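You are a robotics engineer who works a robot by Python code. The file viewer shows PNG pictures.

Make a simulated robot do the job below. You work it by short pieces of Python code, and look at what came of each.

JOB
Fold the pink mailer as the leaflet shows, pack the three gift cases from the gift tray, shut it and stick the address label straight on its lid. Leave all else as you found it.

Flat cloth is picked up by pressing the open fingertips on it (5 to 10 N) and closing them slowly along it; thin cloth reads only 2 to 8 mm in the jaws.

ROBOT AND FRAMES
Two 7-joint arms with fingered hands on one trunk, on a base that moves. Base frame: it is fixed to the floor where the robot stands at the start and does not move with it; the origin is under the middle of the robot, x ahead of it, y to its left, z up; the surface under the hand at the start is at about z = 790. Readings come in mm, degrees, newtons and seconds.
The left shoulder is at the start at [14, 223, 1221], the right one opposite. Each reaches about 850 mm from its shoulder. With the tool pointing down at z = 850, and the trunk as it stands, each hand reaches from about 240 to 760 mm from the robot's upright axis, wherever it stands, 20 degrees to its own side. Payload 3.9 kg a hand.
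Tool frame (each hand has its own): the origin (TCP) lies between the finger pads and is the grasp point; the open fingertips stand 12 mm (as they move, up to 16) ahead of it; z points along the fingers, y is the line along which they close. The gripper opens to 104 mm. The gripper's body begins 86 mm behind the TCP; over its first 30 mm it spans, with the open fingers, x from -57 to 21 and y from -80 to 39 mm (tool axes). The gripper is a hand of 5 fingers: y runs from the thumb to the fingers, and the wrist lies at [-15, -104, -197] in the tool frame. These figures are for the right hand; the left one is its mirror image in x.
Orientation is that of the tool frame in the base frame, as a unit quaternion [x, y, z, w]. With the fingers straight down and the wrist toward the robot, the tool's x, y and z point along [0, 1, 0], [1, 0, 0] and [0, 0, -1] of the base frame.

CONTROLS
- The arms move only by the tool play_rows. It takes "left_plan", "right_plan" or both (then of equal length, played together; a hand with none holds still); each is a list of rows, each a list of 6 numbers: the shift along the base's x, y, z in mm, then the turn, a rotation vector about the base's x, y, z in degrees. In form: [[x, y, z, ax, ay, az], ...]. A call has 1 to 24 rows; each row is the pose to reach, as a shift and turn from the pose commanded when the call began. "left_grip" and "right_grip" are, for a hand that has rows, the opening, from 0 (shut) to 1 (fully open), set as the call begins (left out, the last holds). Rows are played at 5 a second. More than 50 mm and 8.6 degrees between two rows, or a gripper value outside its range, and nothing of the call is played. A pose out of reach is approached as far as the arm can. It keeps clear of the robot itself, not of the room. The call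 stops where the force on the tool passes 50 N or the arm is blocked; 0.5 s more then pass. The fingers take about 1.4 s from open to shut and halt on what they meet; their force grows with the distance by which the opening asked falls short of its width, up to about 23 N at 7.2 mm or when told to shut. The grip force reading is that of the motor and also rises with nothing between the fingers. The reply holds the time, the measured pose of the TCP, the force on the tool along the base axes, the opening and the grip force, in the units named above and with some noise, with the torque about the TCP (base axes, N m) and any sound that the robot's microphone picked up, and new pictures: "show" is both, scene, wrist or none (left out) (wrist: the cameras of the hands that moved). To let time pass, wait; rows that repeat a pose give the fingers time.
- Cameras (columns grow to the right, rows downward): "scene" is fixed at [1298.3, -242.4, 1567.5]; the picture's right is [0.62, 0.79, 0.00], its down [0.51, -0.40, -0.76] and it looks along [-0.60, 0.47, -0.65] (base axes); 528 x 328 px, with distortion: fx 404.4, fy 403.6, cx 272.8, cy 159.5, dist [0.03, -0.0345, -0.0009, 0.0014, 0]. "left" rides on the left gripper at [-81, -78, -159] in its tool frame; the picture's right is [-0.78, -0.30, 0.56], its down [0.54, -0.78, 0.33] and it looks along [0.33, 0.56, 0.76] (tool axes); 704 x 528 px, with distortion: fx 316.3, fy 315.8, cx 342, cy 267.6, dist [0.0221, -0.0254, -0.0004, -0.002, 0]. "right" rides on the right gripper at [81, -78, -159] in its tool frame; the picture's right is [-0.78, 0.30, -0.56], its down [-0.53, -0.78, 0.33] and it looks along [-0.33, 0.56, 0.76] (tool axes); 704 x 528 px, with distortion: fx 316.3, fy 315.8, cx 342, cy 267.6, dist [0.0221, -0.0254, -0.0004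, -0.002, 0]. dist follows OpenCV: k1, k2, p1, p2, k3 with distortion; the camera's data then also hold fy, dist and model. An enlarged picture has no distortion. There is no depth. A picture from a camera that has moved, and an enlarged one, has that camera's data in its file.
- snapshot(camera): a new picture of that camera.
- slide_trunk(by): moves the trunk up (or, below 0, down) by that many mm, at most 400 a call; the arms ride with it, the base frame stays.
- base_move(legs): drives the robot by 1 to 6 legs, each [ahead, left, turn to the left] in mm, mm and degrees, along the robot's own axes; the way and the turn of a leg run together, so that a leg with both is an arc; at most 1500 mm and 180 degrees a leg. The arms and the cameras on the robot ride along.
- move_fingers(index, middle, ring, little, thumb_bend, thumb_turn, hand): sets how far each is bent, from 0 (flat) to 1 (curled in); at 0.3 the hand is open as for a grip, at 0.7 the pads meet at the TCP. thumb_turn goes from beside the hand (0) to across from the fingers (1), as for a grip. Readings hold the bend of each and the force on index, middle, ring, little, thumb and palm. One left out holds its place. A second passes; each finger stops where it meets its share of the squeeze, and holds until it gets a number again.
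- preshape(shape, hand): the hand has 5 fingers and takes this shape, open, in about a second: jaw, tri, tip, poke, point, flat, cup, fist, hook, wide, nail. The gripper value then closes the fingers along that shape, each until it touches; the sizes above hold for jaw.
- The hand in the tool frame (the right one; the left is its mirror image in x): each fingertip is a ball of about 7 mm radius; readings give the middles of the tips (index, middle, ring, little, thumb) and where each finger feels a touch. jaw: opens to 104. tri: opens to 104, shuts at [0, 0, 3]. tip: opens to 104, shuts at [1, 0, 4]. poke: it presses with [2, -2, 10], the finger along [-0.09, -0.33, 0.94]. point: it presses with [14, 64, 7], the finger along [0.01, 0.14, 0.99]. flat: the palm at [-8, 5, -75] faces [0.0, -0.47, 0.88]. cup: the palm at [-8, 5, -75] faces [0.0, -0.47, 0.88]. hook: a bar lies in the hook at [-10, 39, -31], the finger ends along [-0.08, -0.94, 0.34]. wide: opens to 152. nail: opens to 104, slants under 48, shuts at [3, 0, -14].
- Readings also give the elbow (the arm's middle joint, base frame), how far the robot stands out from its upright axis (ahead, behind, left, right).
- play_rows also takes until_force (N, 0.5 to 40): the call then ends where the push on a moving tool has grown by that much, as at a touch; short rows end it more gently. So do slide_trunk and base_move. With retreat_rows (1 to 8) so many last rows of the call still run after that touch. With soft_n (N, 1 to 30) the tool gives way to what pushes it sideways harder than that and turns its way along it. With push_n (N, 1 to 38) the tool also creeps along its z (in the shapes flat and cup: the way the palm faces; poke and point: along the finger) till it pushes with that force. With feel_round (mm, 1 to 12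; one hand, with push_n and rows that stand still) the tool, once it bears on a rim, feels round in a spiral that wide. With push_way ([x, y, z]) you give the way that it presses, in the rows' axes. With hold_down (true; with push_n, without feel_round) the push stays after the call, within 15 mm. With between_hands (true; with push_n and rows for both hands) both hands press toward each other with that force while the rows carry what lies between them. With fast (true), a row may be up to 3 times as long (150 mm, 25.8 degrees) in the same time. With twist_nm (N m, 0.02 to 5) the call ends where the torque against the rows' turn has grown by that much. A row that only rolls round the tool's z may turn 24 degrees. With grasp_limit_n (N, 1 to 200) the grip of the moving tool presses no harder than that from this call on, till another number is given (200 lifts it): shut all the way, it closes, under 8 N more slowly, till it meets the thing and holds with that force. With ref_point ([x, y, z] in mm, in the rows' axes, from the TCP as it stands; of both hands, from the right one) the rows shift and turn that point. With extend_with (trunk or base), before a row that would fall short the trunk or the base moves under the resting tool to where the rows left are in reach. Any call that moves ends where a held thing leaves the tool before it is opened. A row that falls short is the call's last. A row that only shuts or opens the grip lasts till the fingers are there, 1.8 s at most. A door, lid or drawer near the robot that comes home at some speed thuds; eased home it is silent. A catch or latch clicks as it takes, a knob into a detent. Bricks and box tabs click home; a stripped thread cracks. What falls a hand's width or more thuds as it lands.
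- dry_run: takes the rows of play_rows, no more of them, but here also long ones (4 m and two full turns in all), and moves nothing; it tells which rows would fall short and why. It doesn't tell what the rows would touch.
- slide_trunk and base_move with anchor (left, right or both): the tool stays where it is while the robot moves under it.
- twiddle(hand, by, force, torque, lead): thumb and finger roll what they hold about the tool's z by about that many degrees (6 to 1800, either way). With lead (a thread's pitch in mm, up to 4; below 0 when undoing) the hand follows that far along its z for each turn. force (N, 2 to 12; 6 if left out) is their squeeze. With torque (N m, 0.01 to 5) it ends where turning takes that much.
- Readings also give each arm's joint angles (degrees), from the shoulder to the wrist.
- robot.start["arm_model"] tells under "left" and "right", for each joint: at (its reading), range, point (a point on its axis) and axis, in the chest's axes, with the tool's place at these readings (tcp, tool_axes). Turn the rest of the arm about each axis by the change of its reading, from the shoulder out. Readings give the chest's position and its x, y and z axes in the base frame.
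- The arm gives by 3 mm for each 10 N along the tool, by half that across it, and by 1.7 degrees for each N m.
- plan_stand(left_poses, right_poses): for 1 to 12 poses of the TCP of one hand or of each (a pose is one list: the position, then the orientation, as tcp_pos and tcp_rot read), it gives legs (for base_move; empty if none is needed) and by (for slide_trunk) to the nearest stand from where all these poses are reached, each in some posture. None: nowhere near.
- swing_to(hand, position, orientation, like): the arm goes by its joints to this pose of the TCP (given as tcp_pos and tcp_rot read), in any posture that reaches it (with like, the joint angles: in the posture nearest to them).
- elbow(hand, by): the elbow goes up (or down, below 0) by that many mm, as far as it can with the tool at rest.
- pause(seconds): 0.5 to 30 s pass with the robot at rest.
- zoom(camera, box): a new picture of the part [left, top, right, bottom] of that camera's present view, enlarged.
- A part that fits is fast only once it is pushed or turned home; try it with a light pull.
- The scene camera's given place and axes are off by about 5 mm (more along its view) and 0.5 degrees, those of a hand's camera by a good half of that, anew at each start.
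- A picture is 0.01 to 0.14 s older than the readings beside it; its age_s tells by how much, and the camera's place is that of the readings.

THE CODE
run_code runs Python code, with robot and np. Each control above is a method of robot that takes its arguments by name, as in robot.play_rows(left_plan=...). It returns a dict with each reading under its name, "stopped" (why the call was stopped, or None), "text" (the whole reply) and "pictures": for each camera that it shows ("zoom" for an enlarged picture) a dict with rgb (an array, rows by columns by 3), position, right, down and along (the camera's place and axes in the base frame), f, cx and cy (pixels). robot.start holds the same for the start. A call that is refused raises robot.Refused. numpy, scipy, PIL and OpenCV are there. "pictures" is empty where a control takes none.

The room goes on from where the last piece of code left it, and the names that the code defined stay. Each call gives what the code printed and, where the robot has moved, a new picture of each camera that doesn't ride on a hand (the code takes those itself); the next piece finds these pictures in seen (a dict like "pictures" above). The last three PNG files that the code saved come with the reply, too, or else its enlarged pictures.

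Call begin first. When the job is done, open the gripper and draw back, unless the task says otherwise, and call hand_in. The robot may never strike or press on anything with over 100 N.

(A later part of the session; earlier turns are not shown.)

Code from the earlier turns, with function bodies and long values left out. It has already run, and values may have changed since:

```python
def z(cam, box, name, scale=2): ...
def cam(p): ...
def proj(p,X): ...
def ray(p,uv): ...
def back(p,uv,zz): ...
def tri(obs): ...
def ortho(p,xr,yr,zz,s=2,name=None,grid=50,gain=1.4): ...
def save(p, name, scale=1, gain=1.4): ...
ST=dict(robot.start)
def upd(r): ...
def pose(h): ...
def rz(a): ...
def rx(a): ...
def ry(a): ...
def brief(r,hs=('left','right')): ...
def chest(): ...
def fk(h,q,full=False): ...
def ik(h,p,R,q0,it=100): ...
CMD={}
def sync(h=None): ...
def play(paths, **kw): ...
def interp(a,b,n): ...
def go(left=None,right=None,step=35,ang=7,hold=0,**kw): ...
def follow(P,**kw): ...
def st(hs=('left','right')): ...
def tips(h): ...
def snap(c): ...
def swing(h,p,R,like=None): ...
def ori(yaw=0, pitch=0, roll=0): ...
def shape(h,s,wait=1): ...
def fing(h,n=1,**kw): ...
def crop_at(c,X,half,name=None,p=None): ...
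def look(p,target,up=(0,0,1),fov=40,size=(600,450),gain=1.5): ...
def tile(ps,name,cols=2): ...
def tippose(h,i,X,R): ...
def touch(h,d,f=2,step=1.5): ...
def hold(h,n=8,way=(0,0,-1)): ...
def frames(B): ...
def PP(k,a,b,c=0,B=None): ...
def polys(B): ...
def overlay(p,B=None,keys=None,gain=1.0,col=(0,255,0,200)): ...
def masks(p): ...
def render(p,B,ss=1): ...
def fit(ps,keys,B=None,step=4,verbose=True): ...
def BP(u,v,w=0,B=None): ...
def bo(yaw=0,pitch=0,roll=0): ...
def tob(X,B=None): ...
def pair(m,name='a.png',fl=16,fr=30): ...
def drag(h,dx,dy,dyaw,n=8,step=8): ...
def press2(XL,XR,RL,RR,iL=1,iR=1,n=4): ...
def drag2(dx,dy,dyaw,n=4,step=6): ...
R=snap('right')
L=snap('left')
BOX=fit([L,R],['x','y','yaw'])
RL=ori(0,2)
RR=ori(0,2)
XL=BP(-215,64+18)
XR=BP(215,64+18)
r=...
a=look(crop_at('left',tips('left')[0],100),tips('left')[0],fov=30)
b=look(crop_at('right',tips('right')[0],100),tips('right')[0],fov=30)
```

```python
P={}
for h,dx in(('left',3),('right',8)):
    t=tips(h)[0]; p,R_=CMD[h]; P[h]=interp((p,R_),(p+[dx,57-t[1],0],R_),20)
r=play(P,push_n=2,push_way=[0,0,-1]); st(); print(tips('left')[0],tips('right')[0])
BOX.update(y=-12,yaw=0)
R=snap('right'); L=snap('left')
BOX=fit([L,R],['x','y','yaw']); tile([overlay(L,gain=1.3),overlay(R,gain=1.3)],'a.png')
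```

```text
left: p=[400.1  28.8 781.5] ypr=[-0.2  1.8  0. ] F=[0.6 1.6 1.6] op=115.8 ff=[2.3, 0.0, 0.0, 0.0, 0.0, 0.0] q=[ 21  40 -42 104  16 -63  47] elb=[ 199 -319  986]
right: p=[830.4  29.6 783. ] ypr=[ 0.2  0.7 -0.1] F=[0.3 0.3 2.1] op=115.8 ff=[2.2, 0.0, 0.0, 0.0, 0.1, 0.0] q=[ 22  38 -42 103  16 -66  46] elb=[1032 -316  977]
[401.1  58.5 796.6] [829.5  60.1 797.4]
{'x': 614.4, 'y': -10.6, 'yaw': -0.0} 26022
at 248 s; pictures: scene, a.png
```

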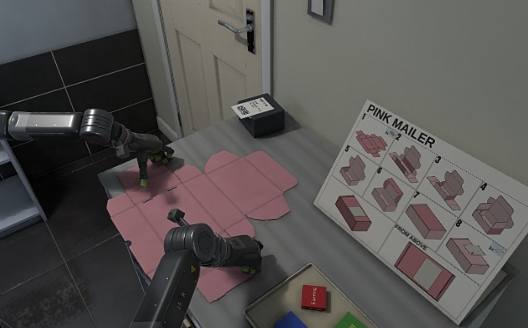

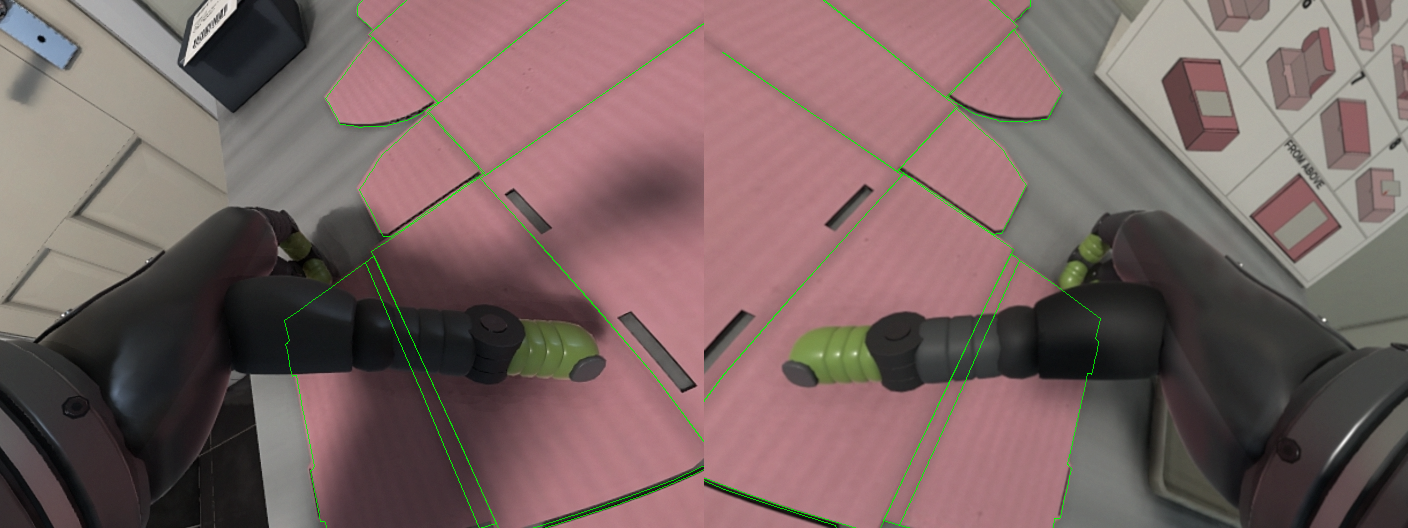

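```python
go(left=(CMD['left'][0]+[0,6,0],None),right=(CMD['right'][0]+[0,6,0],None))
go(left=(CMD['left'][0]+[0,0,70],None),right=(CMD['right'][0]+[0,0,70],None),step=20)
shape('left','jaw',0); upd(robot.play_rows(left_plan=[[0]*6]*6,left_grip=0.9))
def hookshape(h):
    shape(h,'nail',0); upd(robot.play_rows(**{h+'_plan':[[0]*6]*8,h+'_grip':0.42})); upd(robot.pause(seconds=1))
    fing(h,3,index=0,middle=0,ring=0,little=0); upd(robot.pause(seconds=2.5)); print(ST[h+'_fingertips'])
hookshape('right')
RL=bo(-75,0.5)
RR=bo(15,20)
go(left=(BP(-105,20,30),RL),right=tippose('right',4,BP(60,-165,60),RR))
r=touch('left',[0,0,-26],2); r=hold('left',12); st('left')
go(right=tippose('right',4,BP(60,-165,-16),RR),step=20)
go(right=tippose('right',4,BP(60,-126,-16),RR),step=10); st('right'); print(tob(tips('right')))
save(snap('left'),'a.png');save(snap('right'),'b.png')
```

```text
[[11.7, 96.4, -25.2], [-10.6, 106.1, -19.0], [-32.5, 96.6, -24.0], [-53.2, 75.8, -35.6], [0.9, -30.0, -16.0]]
left: p=[506.2   9.1 802.3] ypr=[-75.1   1.3   0.3] F=[-4.2 -1.6 11.9] op=92.2 ff=[0.0, 9.0, 0.1, 0.0, 3.0, 0.0] q=[ 40  37 -55  89  76 -58 -42] elb=[ 215 -242 1019]
right: p=[ 668.  -102.6  770.4] ypr=[15.  19.8  0.3] F=[-0.7 -0.6 -0.1] op=111.4 ff=[0.0, 0.1, 0.0, 0.0, 0.1, 0.0] q=[  4  30 -59 117 -30 -57  62] elb=[ 993 -401  926]
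[[  21.2  -15.6   35.3]
 [  39.8    1.    32.6]
 [  63.7   -3.5   34. ]
 [  89.8  -20.8   37.8]
 [  61.5 -124.7  -16.2]]
at 275 s; pictures: scene, a.png, b.png
```

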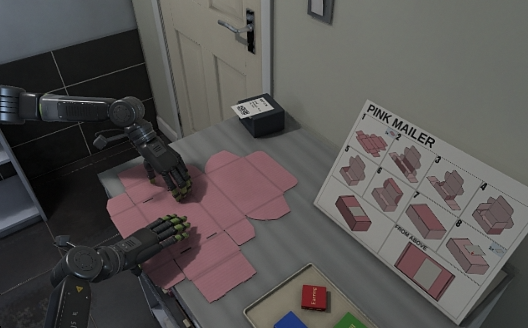

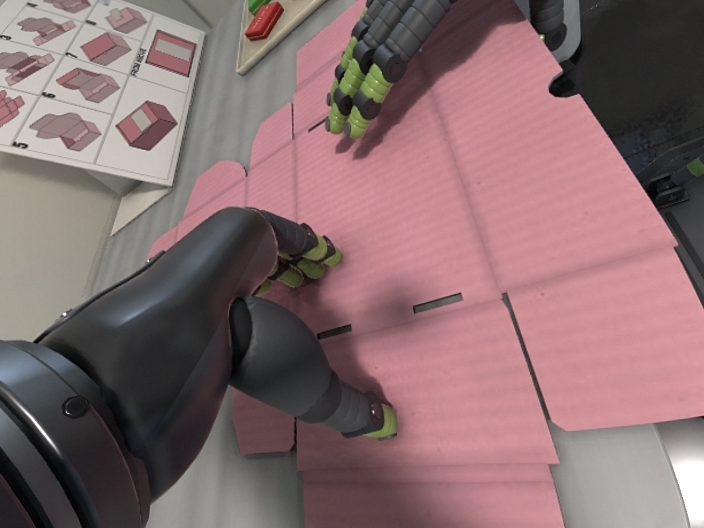

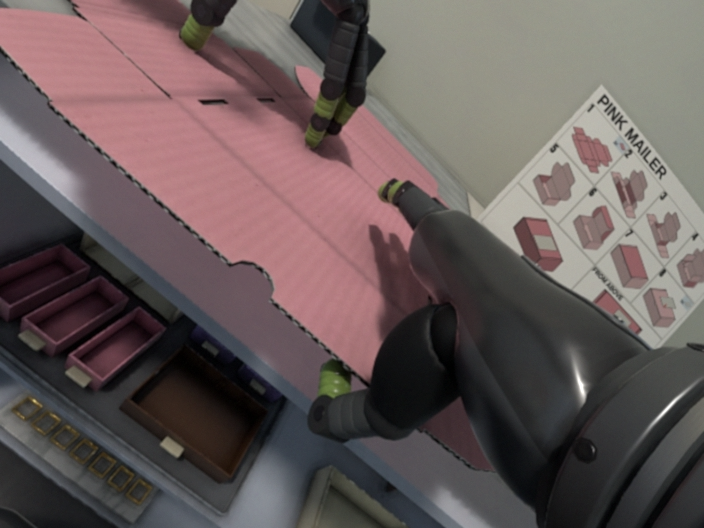

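```python
def onpanel(k,ang,a,b,c,B=None):
    b_=dict(B or BOX); b_[k]=ang; return PP(k,a,b,c,b_)
def arc(h,i,k,a0,a1,a,b,c,R,da=8,**kw):
    n=max(1,int(np.ceil(abs(a1-a0)/da)))
    P=[tippose(h,i,onpanel(k,a0+(a1-a0)*j/n,a,b,c),R(a0+(a1-a0)*j/n) if callable(R) else R) for j in range(1,n+1)]
    return follow({h:P+[P[-1]]*2},**kw)
prev=-5
for a in (5,15,30,50,70,90):
    r=arc('right',4,'front',prev,a,60,57,-10,RR,da=5); prev=a
    print(a,tob(tips('right')[4]),ST['right_contact_force'],ST['right_finger forces'],ST['left_contact_force'])
BOX['front']=90
R=snap('right'); L=snap('left'); tile([overlay(L,gain=1.3),overlay(R,gain=1.3)],'a.png')
```

```text
5 [  59.8 -122.7   -6.9] [0.0, -0.1, -0.8] [0.0, 0.1, 0.1, 0.0, 0.8, 0.0] [-3.0, -1.6, 11.6]
15 [  60.9 -123.5    2.4] [0.0, 0.1, -2.6] [0.0, 0.1, 0.0, 0.0, 2.5, 0.0] [-2.1, -0.4, 12.8]
30 [  60.9 -120.6   14. ] [1.4, 0.1, -3.5] [0.0, 0.0, 0.0, 0.0, 3.3, 0.1] [-0.3, -0.6, 12.2]
50 [  62.1 -110.2   34.2] [1.3, -3.2, -3.3] [0.1, 0.0, 0.0, 0.1, 4.5, 0.0] [-0.2, 3.0, 13.1]
70 [ 63.1 -95.9  47. ] [1.2, -4.1, -3.6] [0.0, 0.0, 0.1, 0.0, 4.9, 0.0] [0.8, 1.9, 13.5]
90 [ 62.3 -76.8  55.9] [2.9, -5.4, -1.7] [0.1, 0.1, 0.1, 0.1, 6.1, 0.0] [-0.2, 2.9, 12.4]
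at 284 s; pictures: scene, a.png
```

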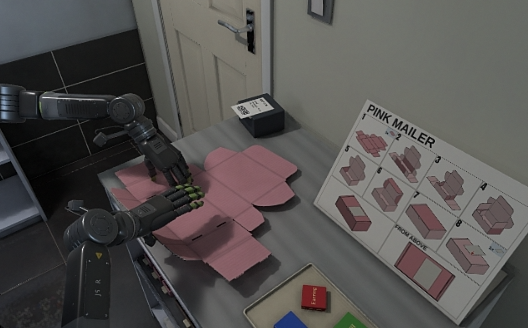

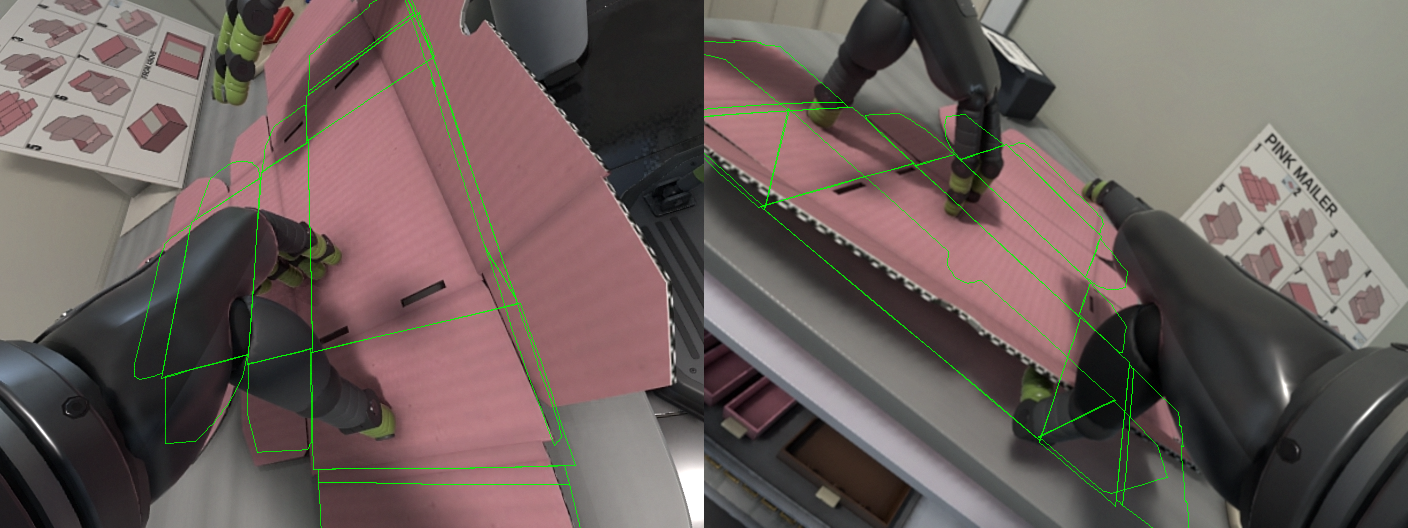

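```python
b=fit([L],['x','y','yaw','rx','ry','front','sl'],B=dict(BOX,front=65,yaw=5,rx=0,ry=-5),step=5)
tile([overlay(L,b,gain=1.3),overlay(R,b,gain=1.3)],'b.png')
prev=90
for a in (75,60,45,30,15):
    r=arc('right',4,'front',prev,a,60,57,-10,RR,da=5); prev=a
    print(a,tob(tips('right')[4]),ST['right_contact_force'],ST['right_finger forces'],ST['left_contact_force'])
go(right=tippose('right',4,BP(60,-170,10),RR),step=10)
go(right=tippose('right',4,BP(120,-190,100),RR),step=25)
R=snap('right'); L=snap('left')
BOX=fit([L,R],['x','y','yaw','front'],B=dict(BOX,front=40,yaw=5)); tile([overlay(L,gain=1.3),overlay(R,gain=1.3)],'a.png')
```

```text
{'x': 628.5, 'y': -8.7, 'yaw': 0.2, 'rx': -0.8, 'ry': -8.1, 'front': 41.3, 'sl': 24.7} 17675
75 [ 61.2 -88.9  47.6] [0.6, -0.7, -3.7] [0.0, 0.1, 0.0, 0.0, 3.3, 0.1] [-0.1, 1.1, 10.8]
60 [  60.9 -102.4   43. ] [0.4, 0.6, -2.9] [0.1, 0.0, 0.0, 0.0, 2.9, 0.1] [-1.0, 0.8, 12.0]
45 [  62.8 -114.3   32.7] [0.0, -1.0, -0.3] [0.1, 0.0, 0.0, 0.0, 0.0, 0.0] [-0.1, 0.8, 11.4]
30 [  61.1 -121.5   17.7] [-0.1, 0.2, 0.2] [0.0, 0.0, 0.0, 0.0, 0.0, 0.1] [0.3, 0.1, 11.7]
15 [  61.5 -123.3    2.5] [0.2, 0.2, -0.8] [0.0, 0.0, 0.1, 0.0, 0.0, 0.0] [-0.5, -0.4, 11.2]
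  >> right hand out of reach, approached as far as the arm can: row 5 (row 5: joint 4 at its end (1 is at the shoulder); short by 16.0 mm and 0.0 degrees)
{'x': 620.8, 'y': 10.7, 'yaw': 7.0, 'front': 14.9} 18360
at 294 s; pictures: scene, b.png, a.png
```

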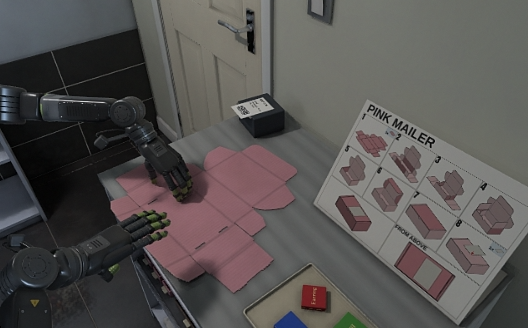

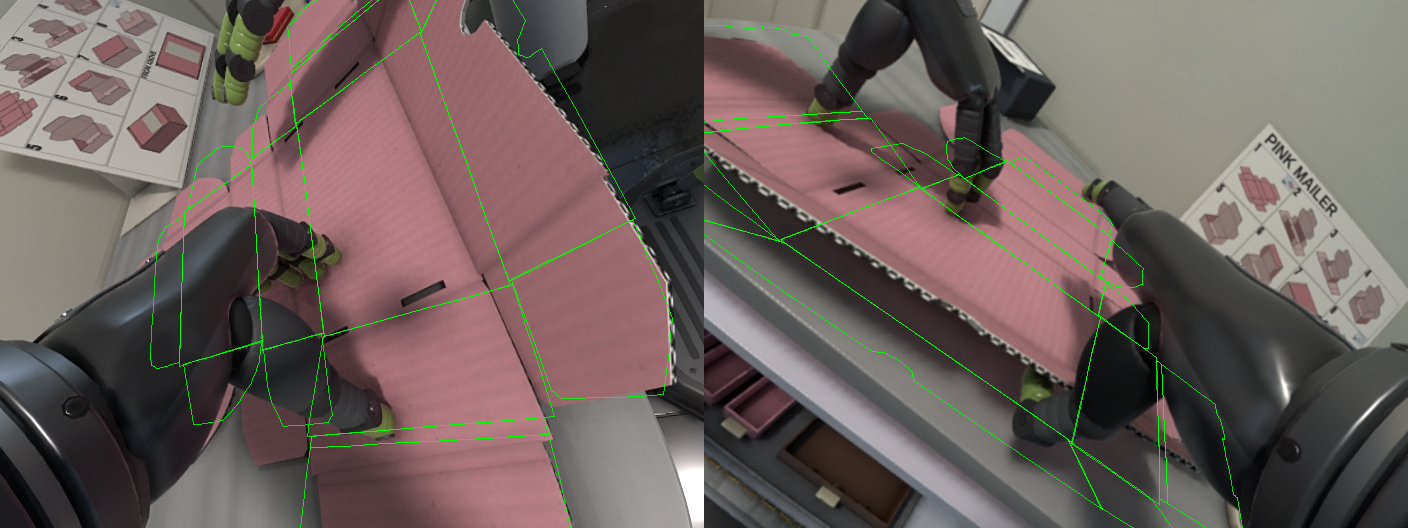

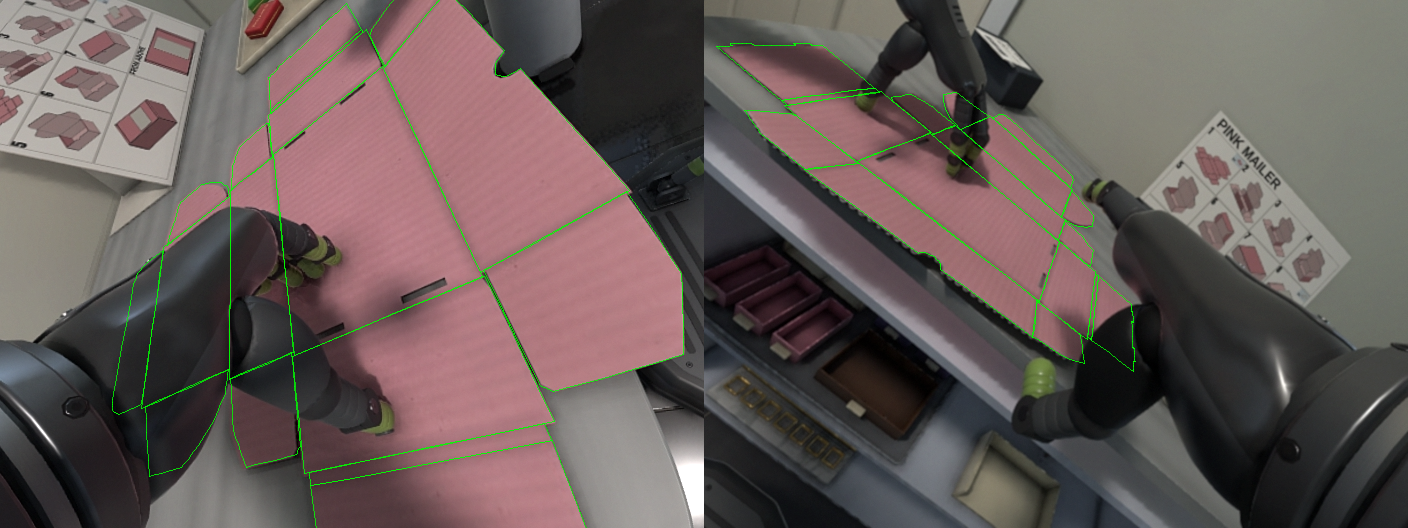

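```python
sync()
for i in range(2): r=go(left=(pose('left')[0]+[0,0,20],None),step=10)
go(left=([450,-20,930],ori(-30,0)),right=([790,-20,930],ori(30,0)))
r=upd(robot.slide_trunk(by=-120,anchor='both')); sync(); print(r['stopped'],r['chest position'],r['chest axes'],r['stands out'],r['trunk travel left (down, up)']); st()
R=snap('right'); L=snap('left')
BOX=fit([L,R],['x','y','yaw','front','sl']); tile([overlay(L,gain=1.3),overlay(R,gain=1.3)],'a.png')
ortho(L,(300,950),(-500,0),220,1,'b.png')
```

```text
None [622.3, -435.1, 1099.0] [[0.0029, 0.9935, -0.1134], [-1.0, 0.003, -0.0001], [0.0003, 0.1134, 0.9935]] [531.0, 409.0, 550.0, 542.0] [-215.0, 176.0]
left: p=[447.9 -20.4 930.7] ypr=[-30.1   0.3   0.1] F=[-0.3  0.2  0.1] op=94.7 ff=[0.1, 0.1, 0.0, 0.0, 0.0, 0.0] q=[ 57  52 -36 132  64 -90  32] elb=[ 149 -222  975]
right: p=[787.9 -20.6 927.6] ypr=[29.8  0.   0. ] F=[-0.5  0.2 -0.5] op=111.4 ff=[0.1, 0.1, 0.1, 0.0, 0.0, 0.0] q=[ 58  50 -37 132  63 -91  33] elb=[1090 -216  970]
{'x': 619.3, 'y': 12.6, 'yaw': 7.4, 'front': 11.7, 'sl': 1.6} 6651
at 302 s; pictures: scene, a.png, b.png
```

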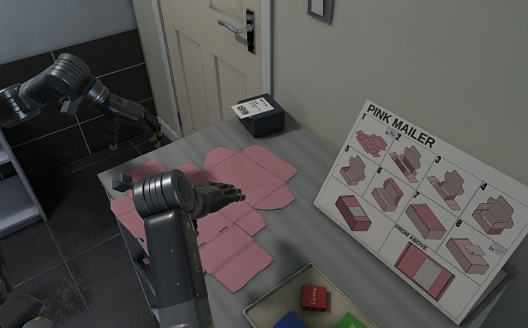

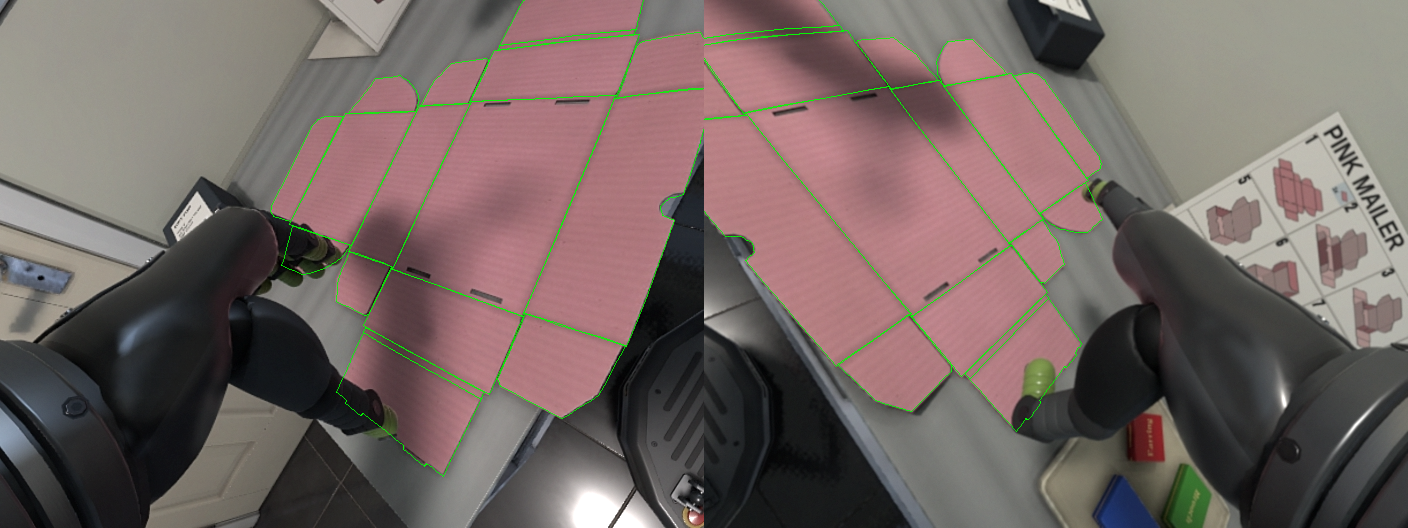

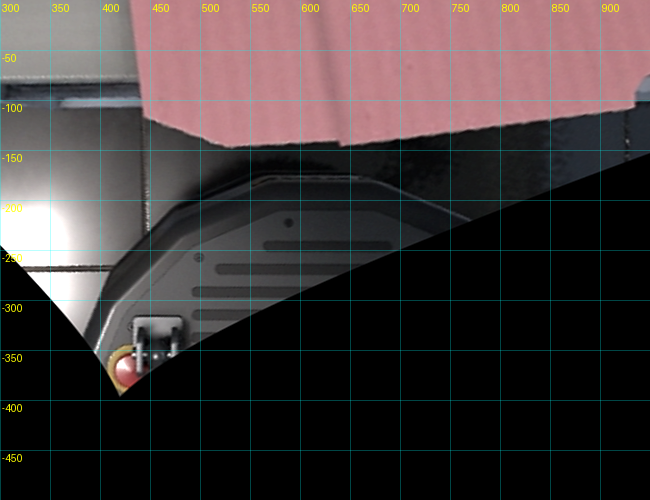

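```python
def nailpull_shape(hs):
    for h in hs: shape(h,'nail',0)
    kw={}
    for h in hs: kw[h+'_plan']=[[0]*6]*10; kw[h+'_grip']=0.42
    upd(robot.play_rows(**kw)); upd(robot.pause(seconds=3))
    for h in hs: fing(h,2,thumb_bend=0.1,thumb_turn=0.35); print(ST[h+'_fingertips'])
nailpull_shape(['left','right'])
RL=ori(0,2);RR=ori(0,2)
XL=BP(-215,64+20);XR=BP(215,64+20)
go(left=tippose('left',0,XL+[0,0,45],RL),right=tippose('right',0,XR+[0,0,45],RR))
go(left=tippose('left',0,XL+[0,0,15],RL),right=tippose('right',0,XR+[0,0,15],RR),step=10)
for h in('left','right'): r=touch(h,[0,0,-16],1.5,1)
print(tob(tips('left')[0]),tob(tips('right')[0]))
P={}
for h,dx in(('left',3),('right',8)):
    t=tips(h)[0]; p,R_=CMD[h]; P[h]=interp((p,R_),(p+[dx,40-t[1],0],R_),20)
r=play(P,push_n=2,push_way=[0,0,-1]); print(tips('left')[0],tips('right')[0])
go(left=(CMD['left'][0]+[0,6,0],None),right=(CMD['right'][0]+[0,6,0],None))
go(left=(CMD['left'][0]+[0,0,90],None),right=(CMD['right'][0]+[0,0,90],None),step=20)
shape('left','jaw',0); upd(robot.play_rows(left_plan=[[0]*6]*6,left_grip=0.9))
shape('right','hook',3); print(ST['right_fingertips'])
BOX.update(y=-28,yaw=0,sl=0)
R=snap('right'); L=snap('left')
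BOX=fit([L,R],['x','y','yaw','front']); tile([overlay(L,gain=1.3),overlay(R,gain=1.3)],'a.png')
```

```text
[[-1.4, 28.8, -14.0], [8.9, -3.3, -48.0], [24.3, -6.8, -55.6], [36.4, -7.8, -62.3], [-43.9, -76.4, -13.6]]
[[0.3, 28.3, -13.8], [-8.4, -3.7, -46.8], [-25.5, -7.6, -54.6], [-36.2, -8.5, -61.0], [44.7, -74.9, -13.9]]
[-215.6   83.4    6.2] [215.2  83.8   7.5]
[396.2  38.1 797.5] [829.7  37.9 796.3]
[[7.6, 33.3, -16.9], [-11.1, 36.9, -11.3], [-28.4, 31.1, -15.3], [-47.0, 20.2, -31.2], [49.8, 48.5, -42.6]]
{'x': 613.2, 'y': -27.8, 'yaw': -0.3, 'front': 14.0} 13790
at 339 s; pictures: scene, a.png
```

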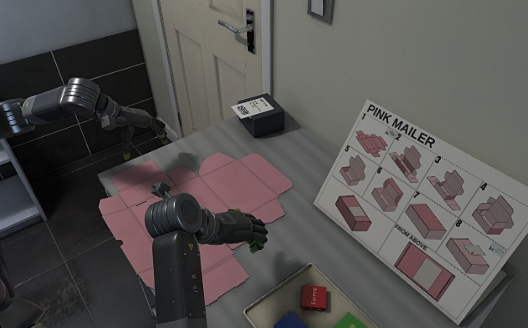

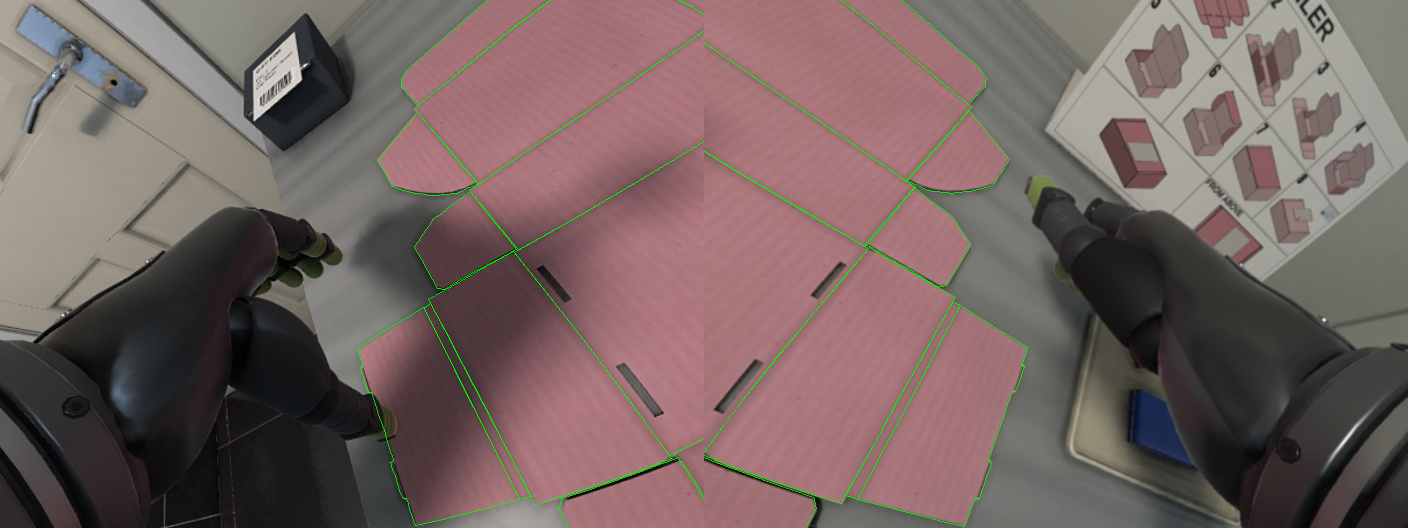

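```python
def settle(h,tmax=12):
    for i in range(tmax):
        a=np.array(ST[h+'_fingertips']); upd(robot.pause(seconds=1))
        if np.abs(np.array(ST[h+'_fingertips'])-a).max()<0.8: break
def fing(h,n=1,**kw):
    upd(robot.move_fingers(hand=h,**kw)); settle(h)
def shape(h,s,wait=1,grip=None):
    upd(robot.preshape(shape=s,hand=h))
    if grip is not None: upd(robot.play_rows(**{h+'_plan':[[0]*6]*4,h+'_grip':grip}))
    if wait: settle(h)
def dry(left=None,right=None):
    kw={}
    for h,P in(('left',left),('right',right)):
        if P is None: continue
        if isinstance(P,tuple): P=[P]
        p0,R0_=CMD[h]; kw[h+'_plan']=[[float(v) for v in np.r_[np.array(p)-p0,(R*R0_.inv()).as_rotvec(degrees=True)]] for p,R in P]
    print(robot.dry_run(**kw)['text'])
RL=bo(-92,0)
XL=PP('front',-5,52)
dry(left=[(XL+[0,0,60],RL),(XL+[0,0,-10],RL)])
RR=bo(10,0)
dry(right=[tippose('right',1,BP(20,350,60),RR),tippose('right',1,BP(20,350,20),RR)])
```

```text
every row is in reach
left fingertips at the last pose, as now bent (base frame): [[662.0, -152.0, 789.0], [664.0, -135.0, 789.0], [666.0, -118.0, 793.0], [663.0, -103.0, 810.0], [555.0, -142.0, 790.0]]
every row is in reach
right fingertips at the last pose, as now bent (base frame): [[617.0, 316.0, 817.0], [635.0, 323.0, 811.0], [654.0, 320.0, 816.0], [673.0, 313.0, 831.0], [573.0, 325.0, 842.0]]
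at 339 s; pictures: scene
```

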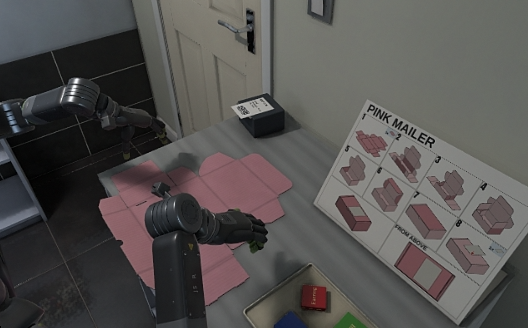

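```python
shape('left','tip',grip=0.9)
RL=bo(-90,0)
XL=PP('front',0,55)
go(left=(XL+[0,0,60],RL),right=tippose('right',1,BP(90,300,170),RR))
go(left=(XL+[0,0,14],RL),step=12)
go(left=([XL[0],XL[1],798],RL),step=4,hold=1); st('left'); print(tips('left')[[0,4]])
S=snap('scene'); save(S,'a.png')
go(left=([XL[0],XL[1]+1,792],RL),step=3,hold=1); st('left'); print(tips('left')[[0,4]])
R=snap('right'); L=snap('left'); tile([overlay(L,gain=1.3),overlay(R,gain=1.3)],'a.png')
```

```text
left: p=[ 616.1 -146.2  798.6] ypr=[-90.3   0.1   0.1] F=[-0.6 -1.   2.8] op=90.0 ff=[0.8, 0.0, 0.0, 0.1, 2.2, 0.0] q=[ 48  33 -60 130  64 -77 -10] elb=[ 236 -198  889]
[[ 670.1 -146.3  795.8]
 [ 561.  -145.3  796. ]]
left: p=[ 614.7 -145.2  791.2] ypr=[-90.5   0.2   0.2] F=[ 0.6 -1.5  3. ] op=89.7 ff=[1.8, 0.0, 0.0, 0.1, 1.4, 0.0] q=[ 47  33 -60 130  64 -76 -11] elb=[ 234 -206  886]
[[ 663.5 -145.   786.6]
 [ 559.9 -145.1  789. ]]
at 351 s; pictures: scene, a.png
```

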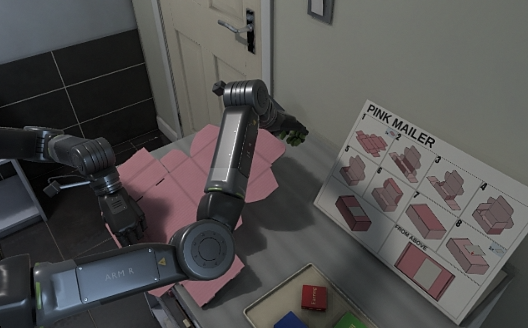

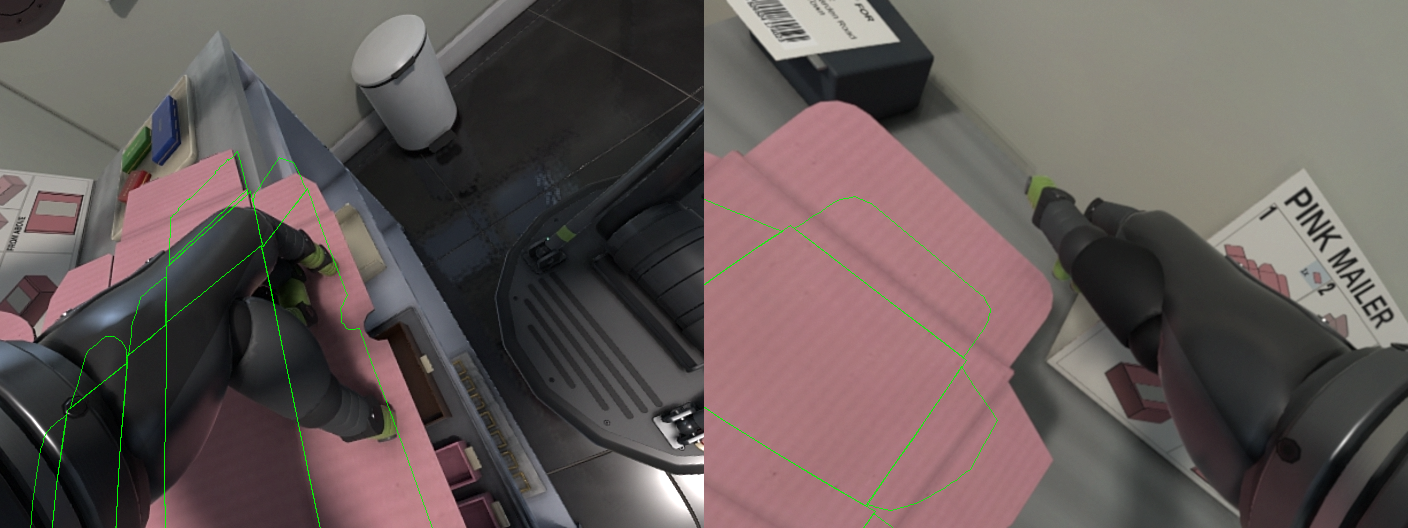

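```python
def pivoted(B,rxa):
    b=dict(B); b['rx']=rxa; b['y']=B['y']-67.3+67.3*np.cos(np.radians(rxa))-1; b['z']=B['z']+3+67.3*np.sin(np.radians(rxa)); return b
S=snap('scene')
best=None
for a in np.arange(8,30,1.):
    b=pivoted(dict(BOX,front=6,back=-3,lid=-1),a); pk,tb=masks(R); m=render(R,b); c=((1-m)*pk).sum()+(m*tb).sum()
    if best is None or c<best[0]: best=(c,a,b)
print(best[:2]); b=fit([R,S],['x','y','yaw','rx'],B=best[2],step=2)
print(PP('tuck',0,65,0,b))
tile([overlay(S,b,gain=1.3),overlay(R,b,gain=1.3)],'a.png'); BT=b
```

```text
(np.float64(6432.41568627451), np.float64(23.0))
{'x': 614.4, 'y': -35.6, 'yaw': 0.1, 'rx': 23.5} 11527
[613.9 275.5 937.2]
at 351 s; pictures: a.png
```

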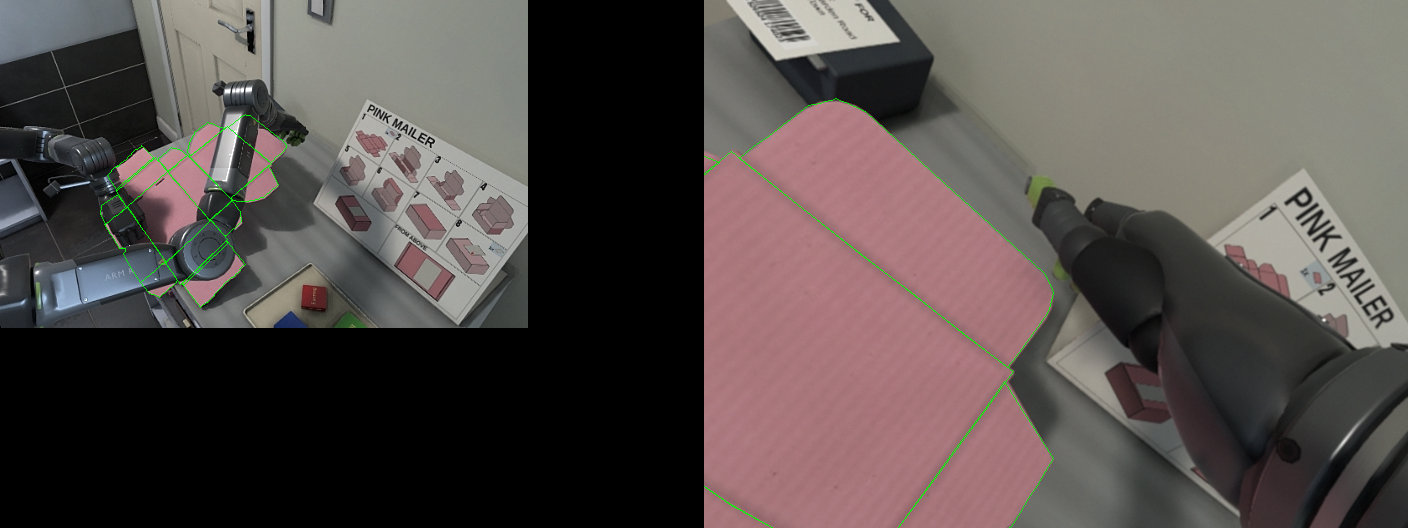

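```python
go(left=([XL[0],XL[1],798.5],RL),step=3,hold=2)
R=snap('right'); S=snap('scene')
best=None
for a in np.arange(4,24,1.):
    b=pivoted(dict(BOX,front=6,back=-3,lid=-1),a); pk,tb=masks(R); m=render(R,b); c=((1-m)*pk).sum()+(m*tb).sum()
    if best is None or c<best[0]: best=(c,a,b)
BT=fit([R,S],['x','y','yaw','rx'],B=best[2],step=2)
E=PP('tuck',10,65,0,BT); print(E)
tile([overlay(S,BT,gain=1.3),overlay(R,BT,gain=1.3)],'a.png')
RR=bo(0,0)
dry(right=[tippose('right',1,E+[0,22,40],RR),tippose('right',1,E+[0,22,-20],RR)])
```

```text
{'x': 613.6, 'y': -29.3, 'yaw': 0.0, 'rx': 11.7} 10678
[623.6 299.  858.8]
every row is in reach
right fingertips at the last pose, as now bent (base frame): [[605.0, 318.0, 844.0], [624.0, 322.0, 838.0], [642.0, 316.0, 843.0], [659.0, 306.0, 858.0], [563.0, 335.0, 869.0]]
at 352 s; pictures: scene, a.png
```

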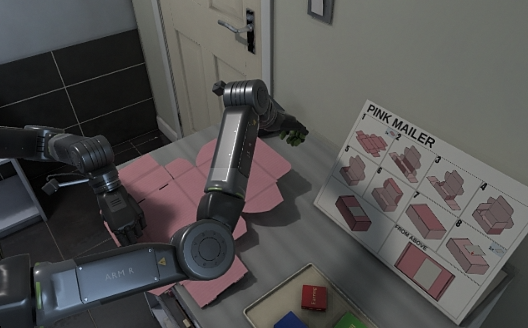

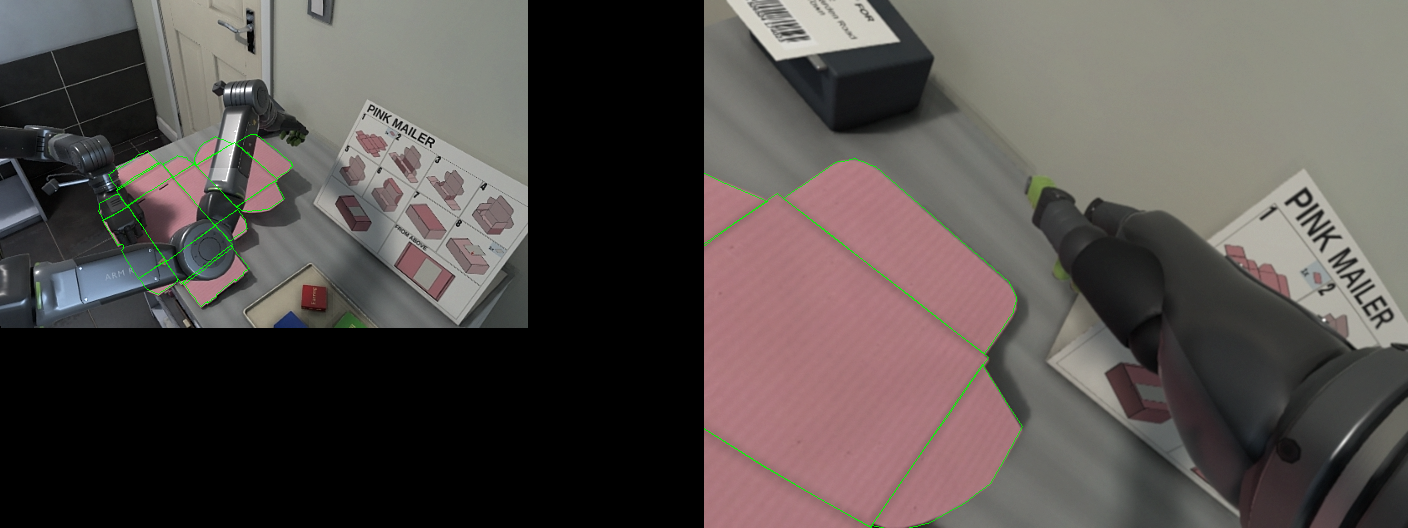

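```python
fing('right',little=0.05); print(ST['right_fingertips'])
go(right=tippose('right',1,E+[0,24,45],RR))
go(right=tippose('right',1,E+[0,24,-22],RR),step=15)
go(right=tippose('right',1,E+[0,-11,-22],RR),step=8)
go(right=tippose('right',1,E+[0,-11,-16],RR),step=4); print(tips('right'),ST['right_finger forces'],ST['right_contact_force'])
go(left=([XL[0],XL[1],825],RL),step=4,hold=1)
if pose('left')[0][2]<820: go(left=([XL[0],XL[1],825],RL),step=4,hold=1)
go(left=([XL[0]-40,XL[1]+40,900],RL))
R=snap('right'); L=snap('left'); print(ST['right_finger forces'])
tile([overlay(L,BT,gain=1.3),overlay(R,BT,gain=1.3)],'a.png')
```

```text
[[7.6, 33.3, -16.9], [-11.1, 36.9, -11.3], [-28.4, 31.1, -15.3], [-53.0, 72.9, -33.4], [49.8, 48.5, -42.6]]
[[604.4 285.5 847.4]
 [623.1 289.  841.8]
 [640.4 283.1 845.9]
 [665.2 324.7 864. ]
 [562.2 301.  873. ]] [0.0, 0.0, 0.2, 0.0, 0.0, 0.1] [0.2, -0.1, 0.6]
[0.2, 0.0, 0.1, 0.1, 0.0, 0.0]
at 367 s; pictures: scene, a.png
```

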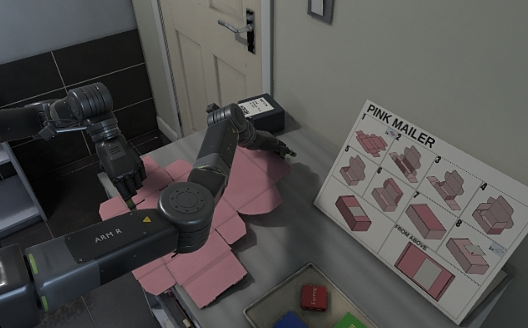

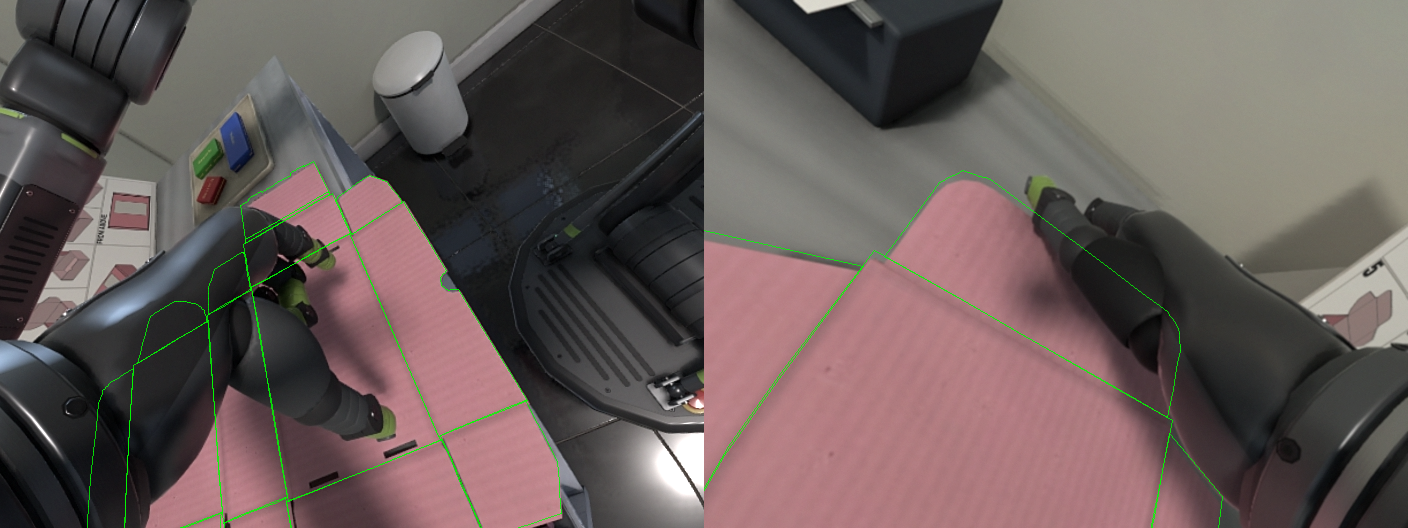

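```python
BOX.update(x=613.6,y=-28.0,yaw=0.0,front=13)
RL=bo(-80,0.5)
go(left=(BP(-95,-2,55),RL))
go(left=(BP(-95,-2,22),RL),step=6)
r=touch('left',[0,0,-20],4); r=hold('left',14); st('left'); print(tob(tips('left'))[[0,4]]); print(ST['right_finger forces'],ST['right_contact_force'])
def lidpt(ang,b,c,a=10,k=1.0):
    d=min(1,max(ang,0)/30.)*k
    return PP('tuck',a,b,c,dict(BOX,back=ang,lid=BOX['lid']+20*d,tuck=BOX['tuck']+6*d))
print(tob(tips('right')[1]),[tob(lidpt(a,54,-12)) for a in(8,10,12,20,30)])
R=snap('right'); L=snap('left'); b=dict(BOX,back=10,lid=6,tuck=2)
tile([overlay(L,b,gain=1.3),overlay(R,b,gain=1.3)],'a.png')
```

```text
left: p=[521.1 -26.9 802.6] ypr=[-80.3   1.1   0.3] F=[ 0.   0.  15.6] op=91.9 ff=[6.2, 0.1, 0.1, 0.0, 9.8, 0.0] q=[ 49  43 -48 114  77 -73 -26] elb=[ 189 -220  919]
[[ -44.4    9.7    7.5]
 [-146.1   -8.3    7.4]]
[0.6, 0.0, 0.0, 0.0, 0.1, 0.1] [0.4, 0.5, -0.1]
[  9.9 315.9  49.1] [array([ 10. , 318.4,  42.1]), array([ 10. , 315.7,  55.5]), array([ 10. , 312.4,  68.6]), array([ 10. , 291.8, 118.8]), array([ 10. , 251.4, 172.9])]
at 374 s; pictures: scene, a.png
```

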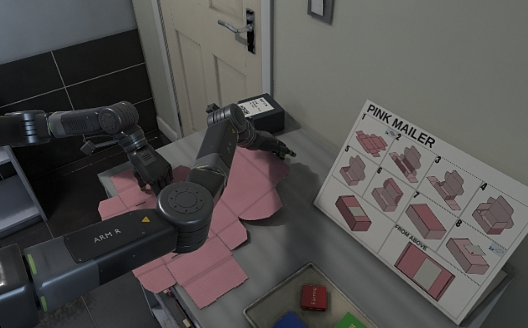

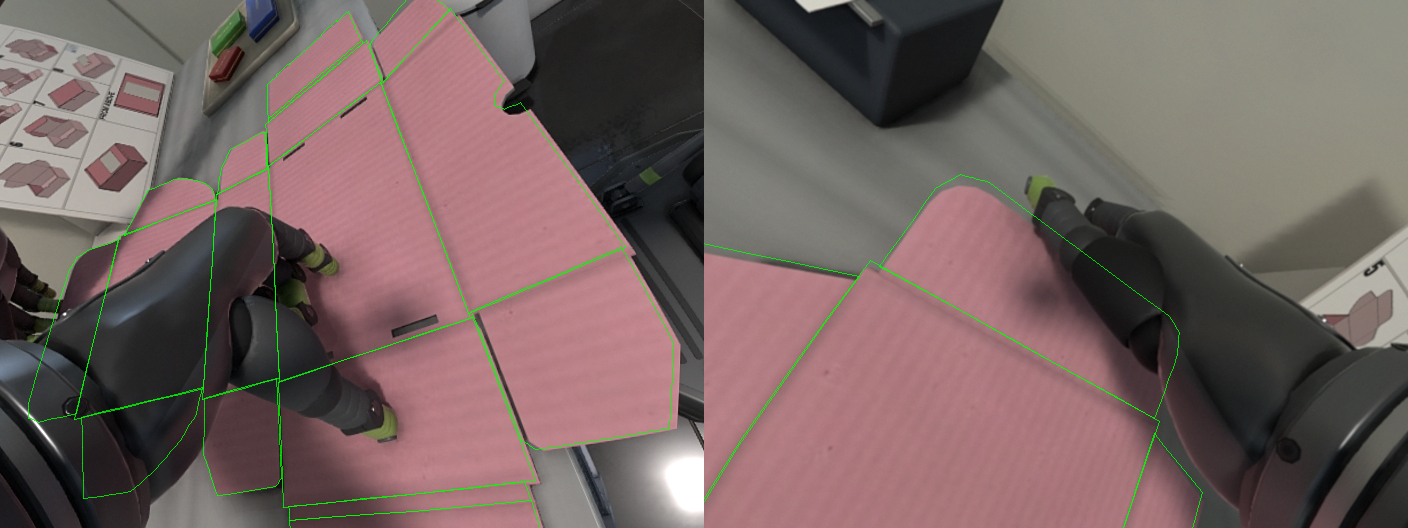

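```python
def lidpath(a0,a1,b0,b1,da=3):
    n=int(np.ceil(abs(a1-a0)/da)); return [tippose('right',1,lidpt(a0+(a1-a0)*j/n,b0+(b1-b0)*j/n,-11),RR) for j in range(1,n+1)]
for a0,a1,b0,b1 in((9,20,54,53),(20,35,53,51),(35,60,51,48)):
    r=follow({'right':lidpath(a0,a1,b0,b1)}); print(a1,tob(tips('right')[1]),ST['right_finger forces'],ST['right_contact_force'],ST['left_contact_force'])
R=snap('right'); L=snap('left'); S=snap('scene'); b=dict(BOX,back=60,lid=20,tuck=6)
tile([overlay(L,b,gain=1.3),overlay(R,b,gain=1.3)],'a.png'); overlay(crop_at('scene',BP(0,60,100),130),b,gain=1.4).save('b.png')
```

```text
20 [  9.4 290.6 117.8] [0.5, 0.0, 0.8, 0.0, 0.0, 0.1] [-0.1, 0.5, -0.7] [-1.3, -0.2, 13.2]
35 [ 10.3 233.9 185.1] [0.2, 0.0, 0.9, 0.1, 0.1, 0.0] [0.4, 1.0, -0.5] [-0.7, 0.0, 13.6]
60 [  9.1 139.3 235.1] [0.0, 0.0, 0.8, 0.0, 0.1, 0.0] [0.2, 0.8, -1.6] [-1.2, -0.3, 14.4]
at 380 s; pictures: scene, a.png, b.png
```

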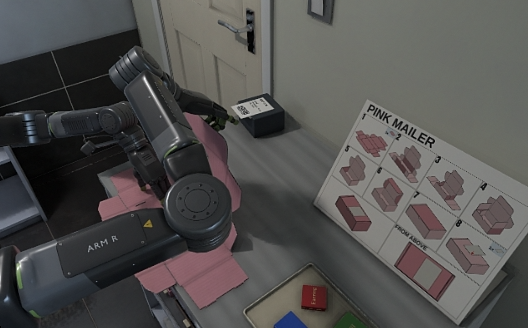

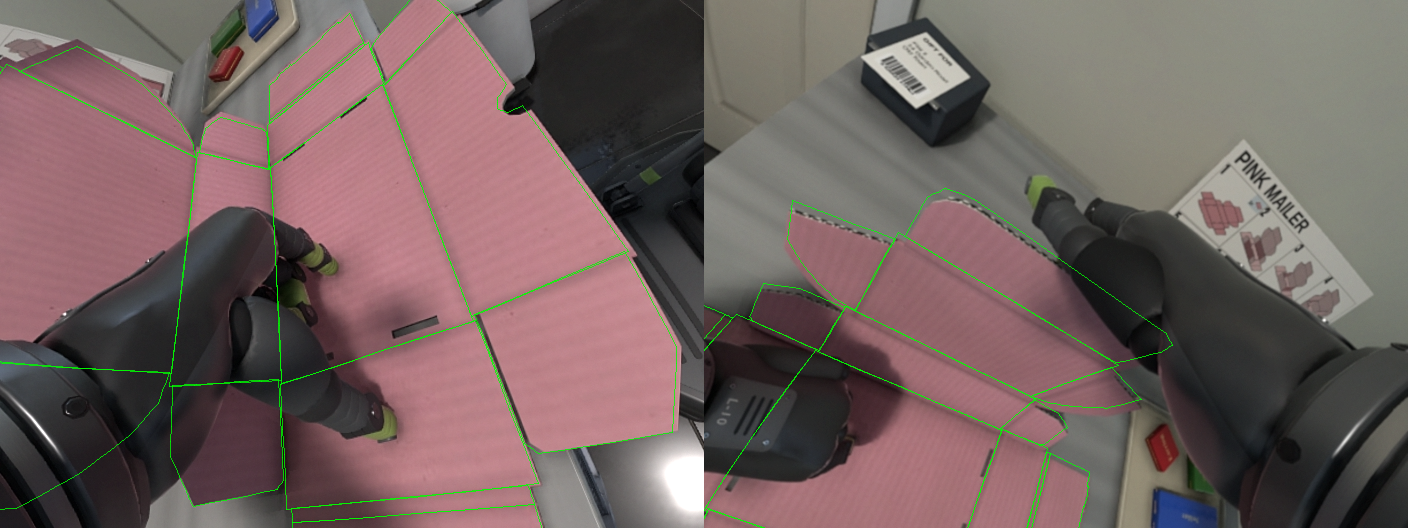

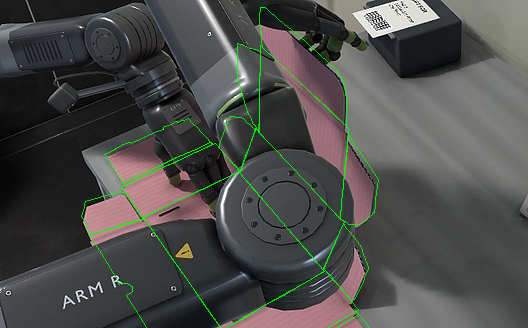

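```python
def masks(p):
    a=p['rgb'].astype(float); R,G,B_=a[...,0],a[...,1],a[...,2]
    pink=(R>1.2*G)&(B_>0.92*G)&(R>30)&(R<2.3*G)
    table=(~pink)&(np.abs(R-G)<0.12*G)&(G>66)
    return pink,table
b=fit([L,R,S],['back','lid','tuck'],B=b,step=3)
r=follow({'right':lidpath(60,20,48,52)}); print(ST['right_finger forces'])
p,_=CMD['right']; go(right=(p+[0,35,-10],RR),step=10); go(right=(p+[100,35,120],RR))
R=snap('right'); L=snap('left'); S=snap('scene')
b=fit([L,R,S],['back','lid','tuck'],B=dict(BOX,back=30,lid=3,tuck=0),step=4)
tile([overlay(L,b,gain=1.3),overlay(R,b,gain=1.3)],'a.png')
```

```text
{'back': 65.6, 'lid': 14.8, 'tuck': 6.8} 17823
[0.1, 0.0, 0.0, 0.0, 0.1, 0.1]
{'back': 32.2, 'lid': 2.1, 'tuck': 11.6} 22453
at 387 s; pictures: scene, a.png
```

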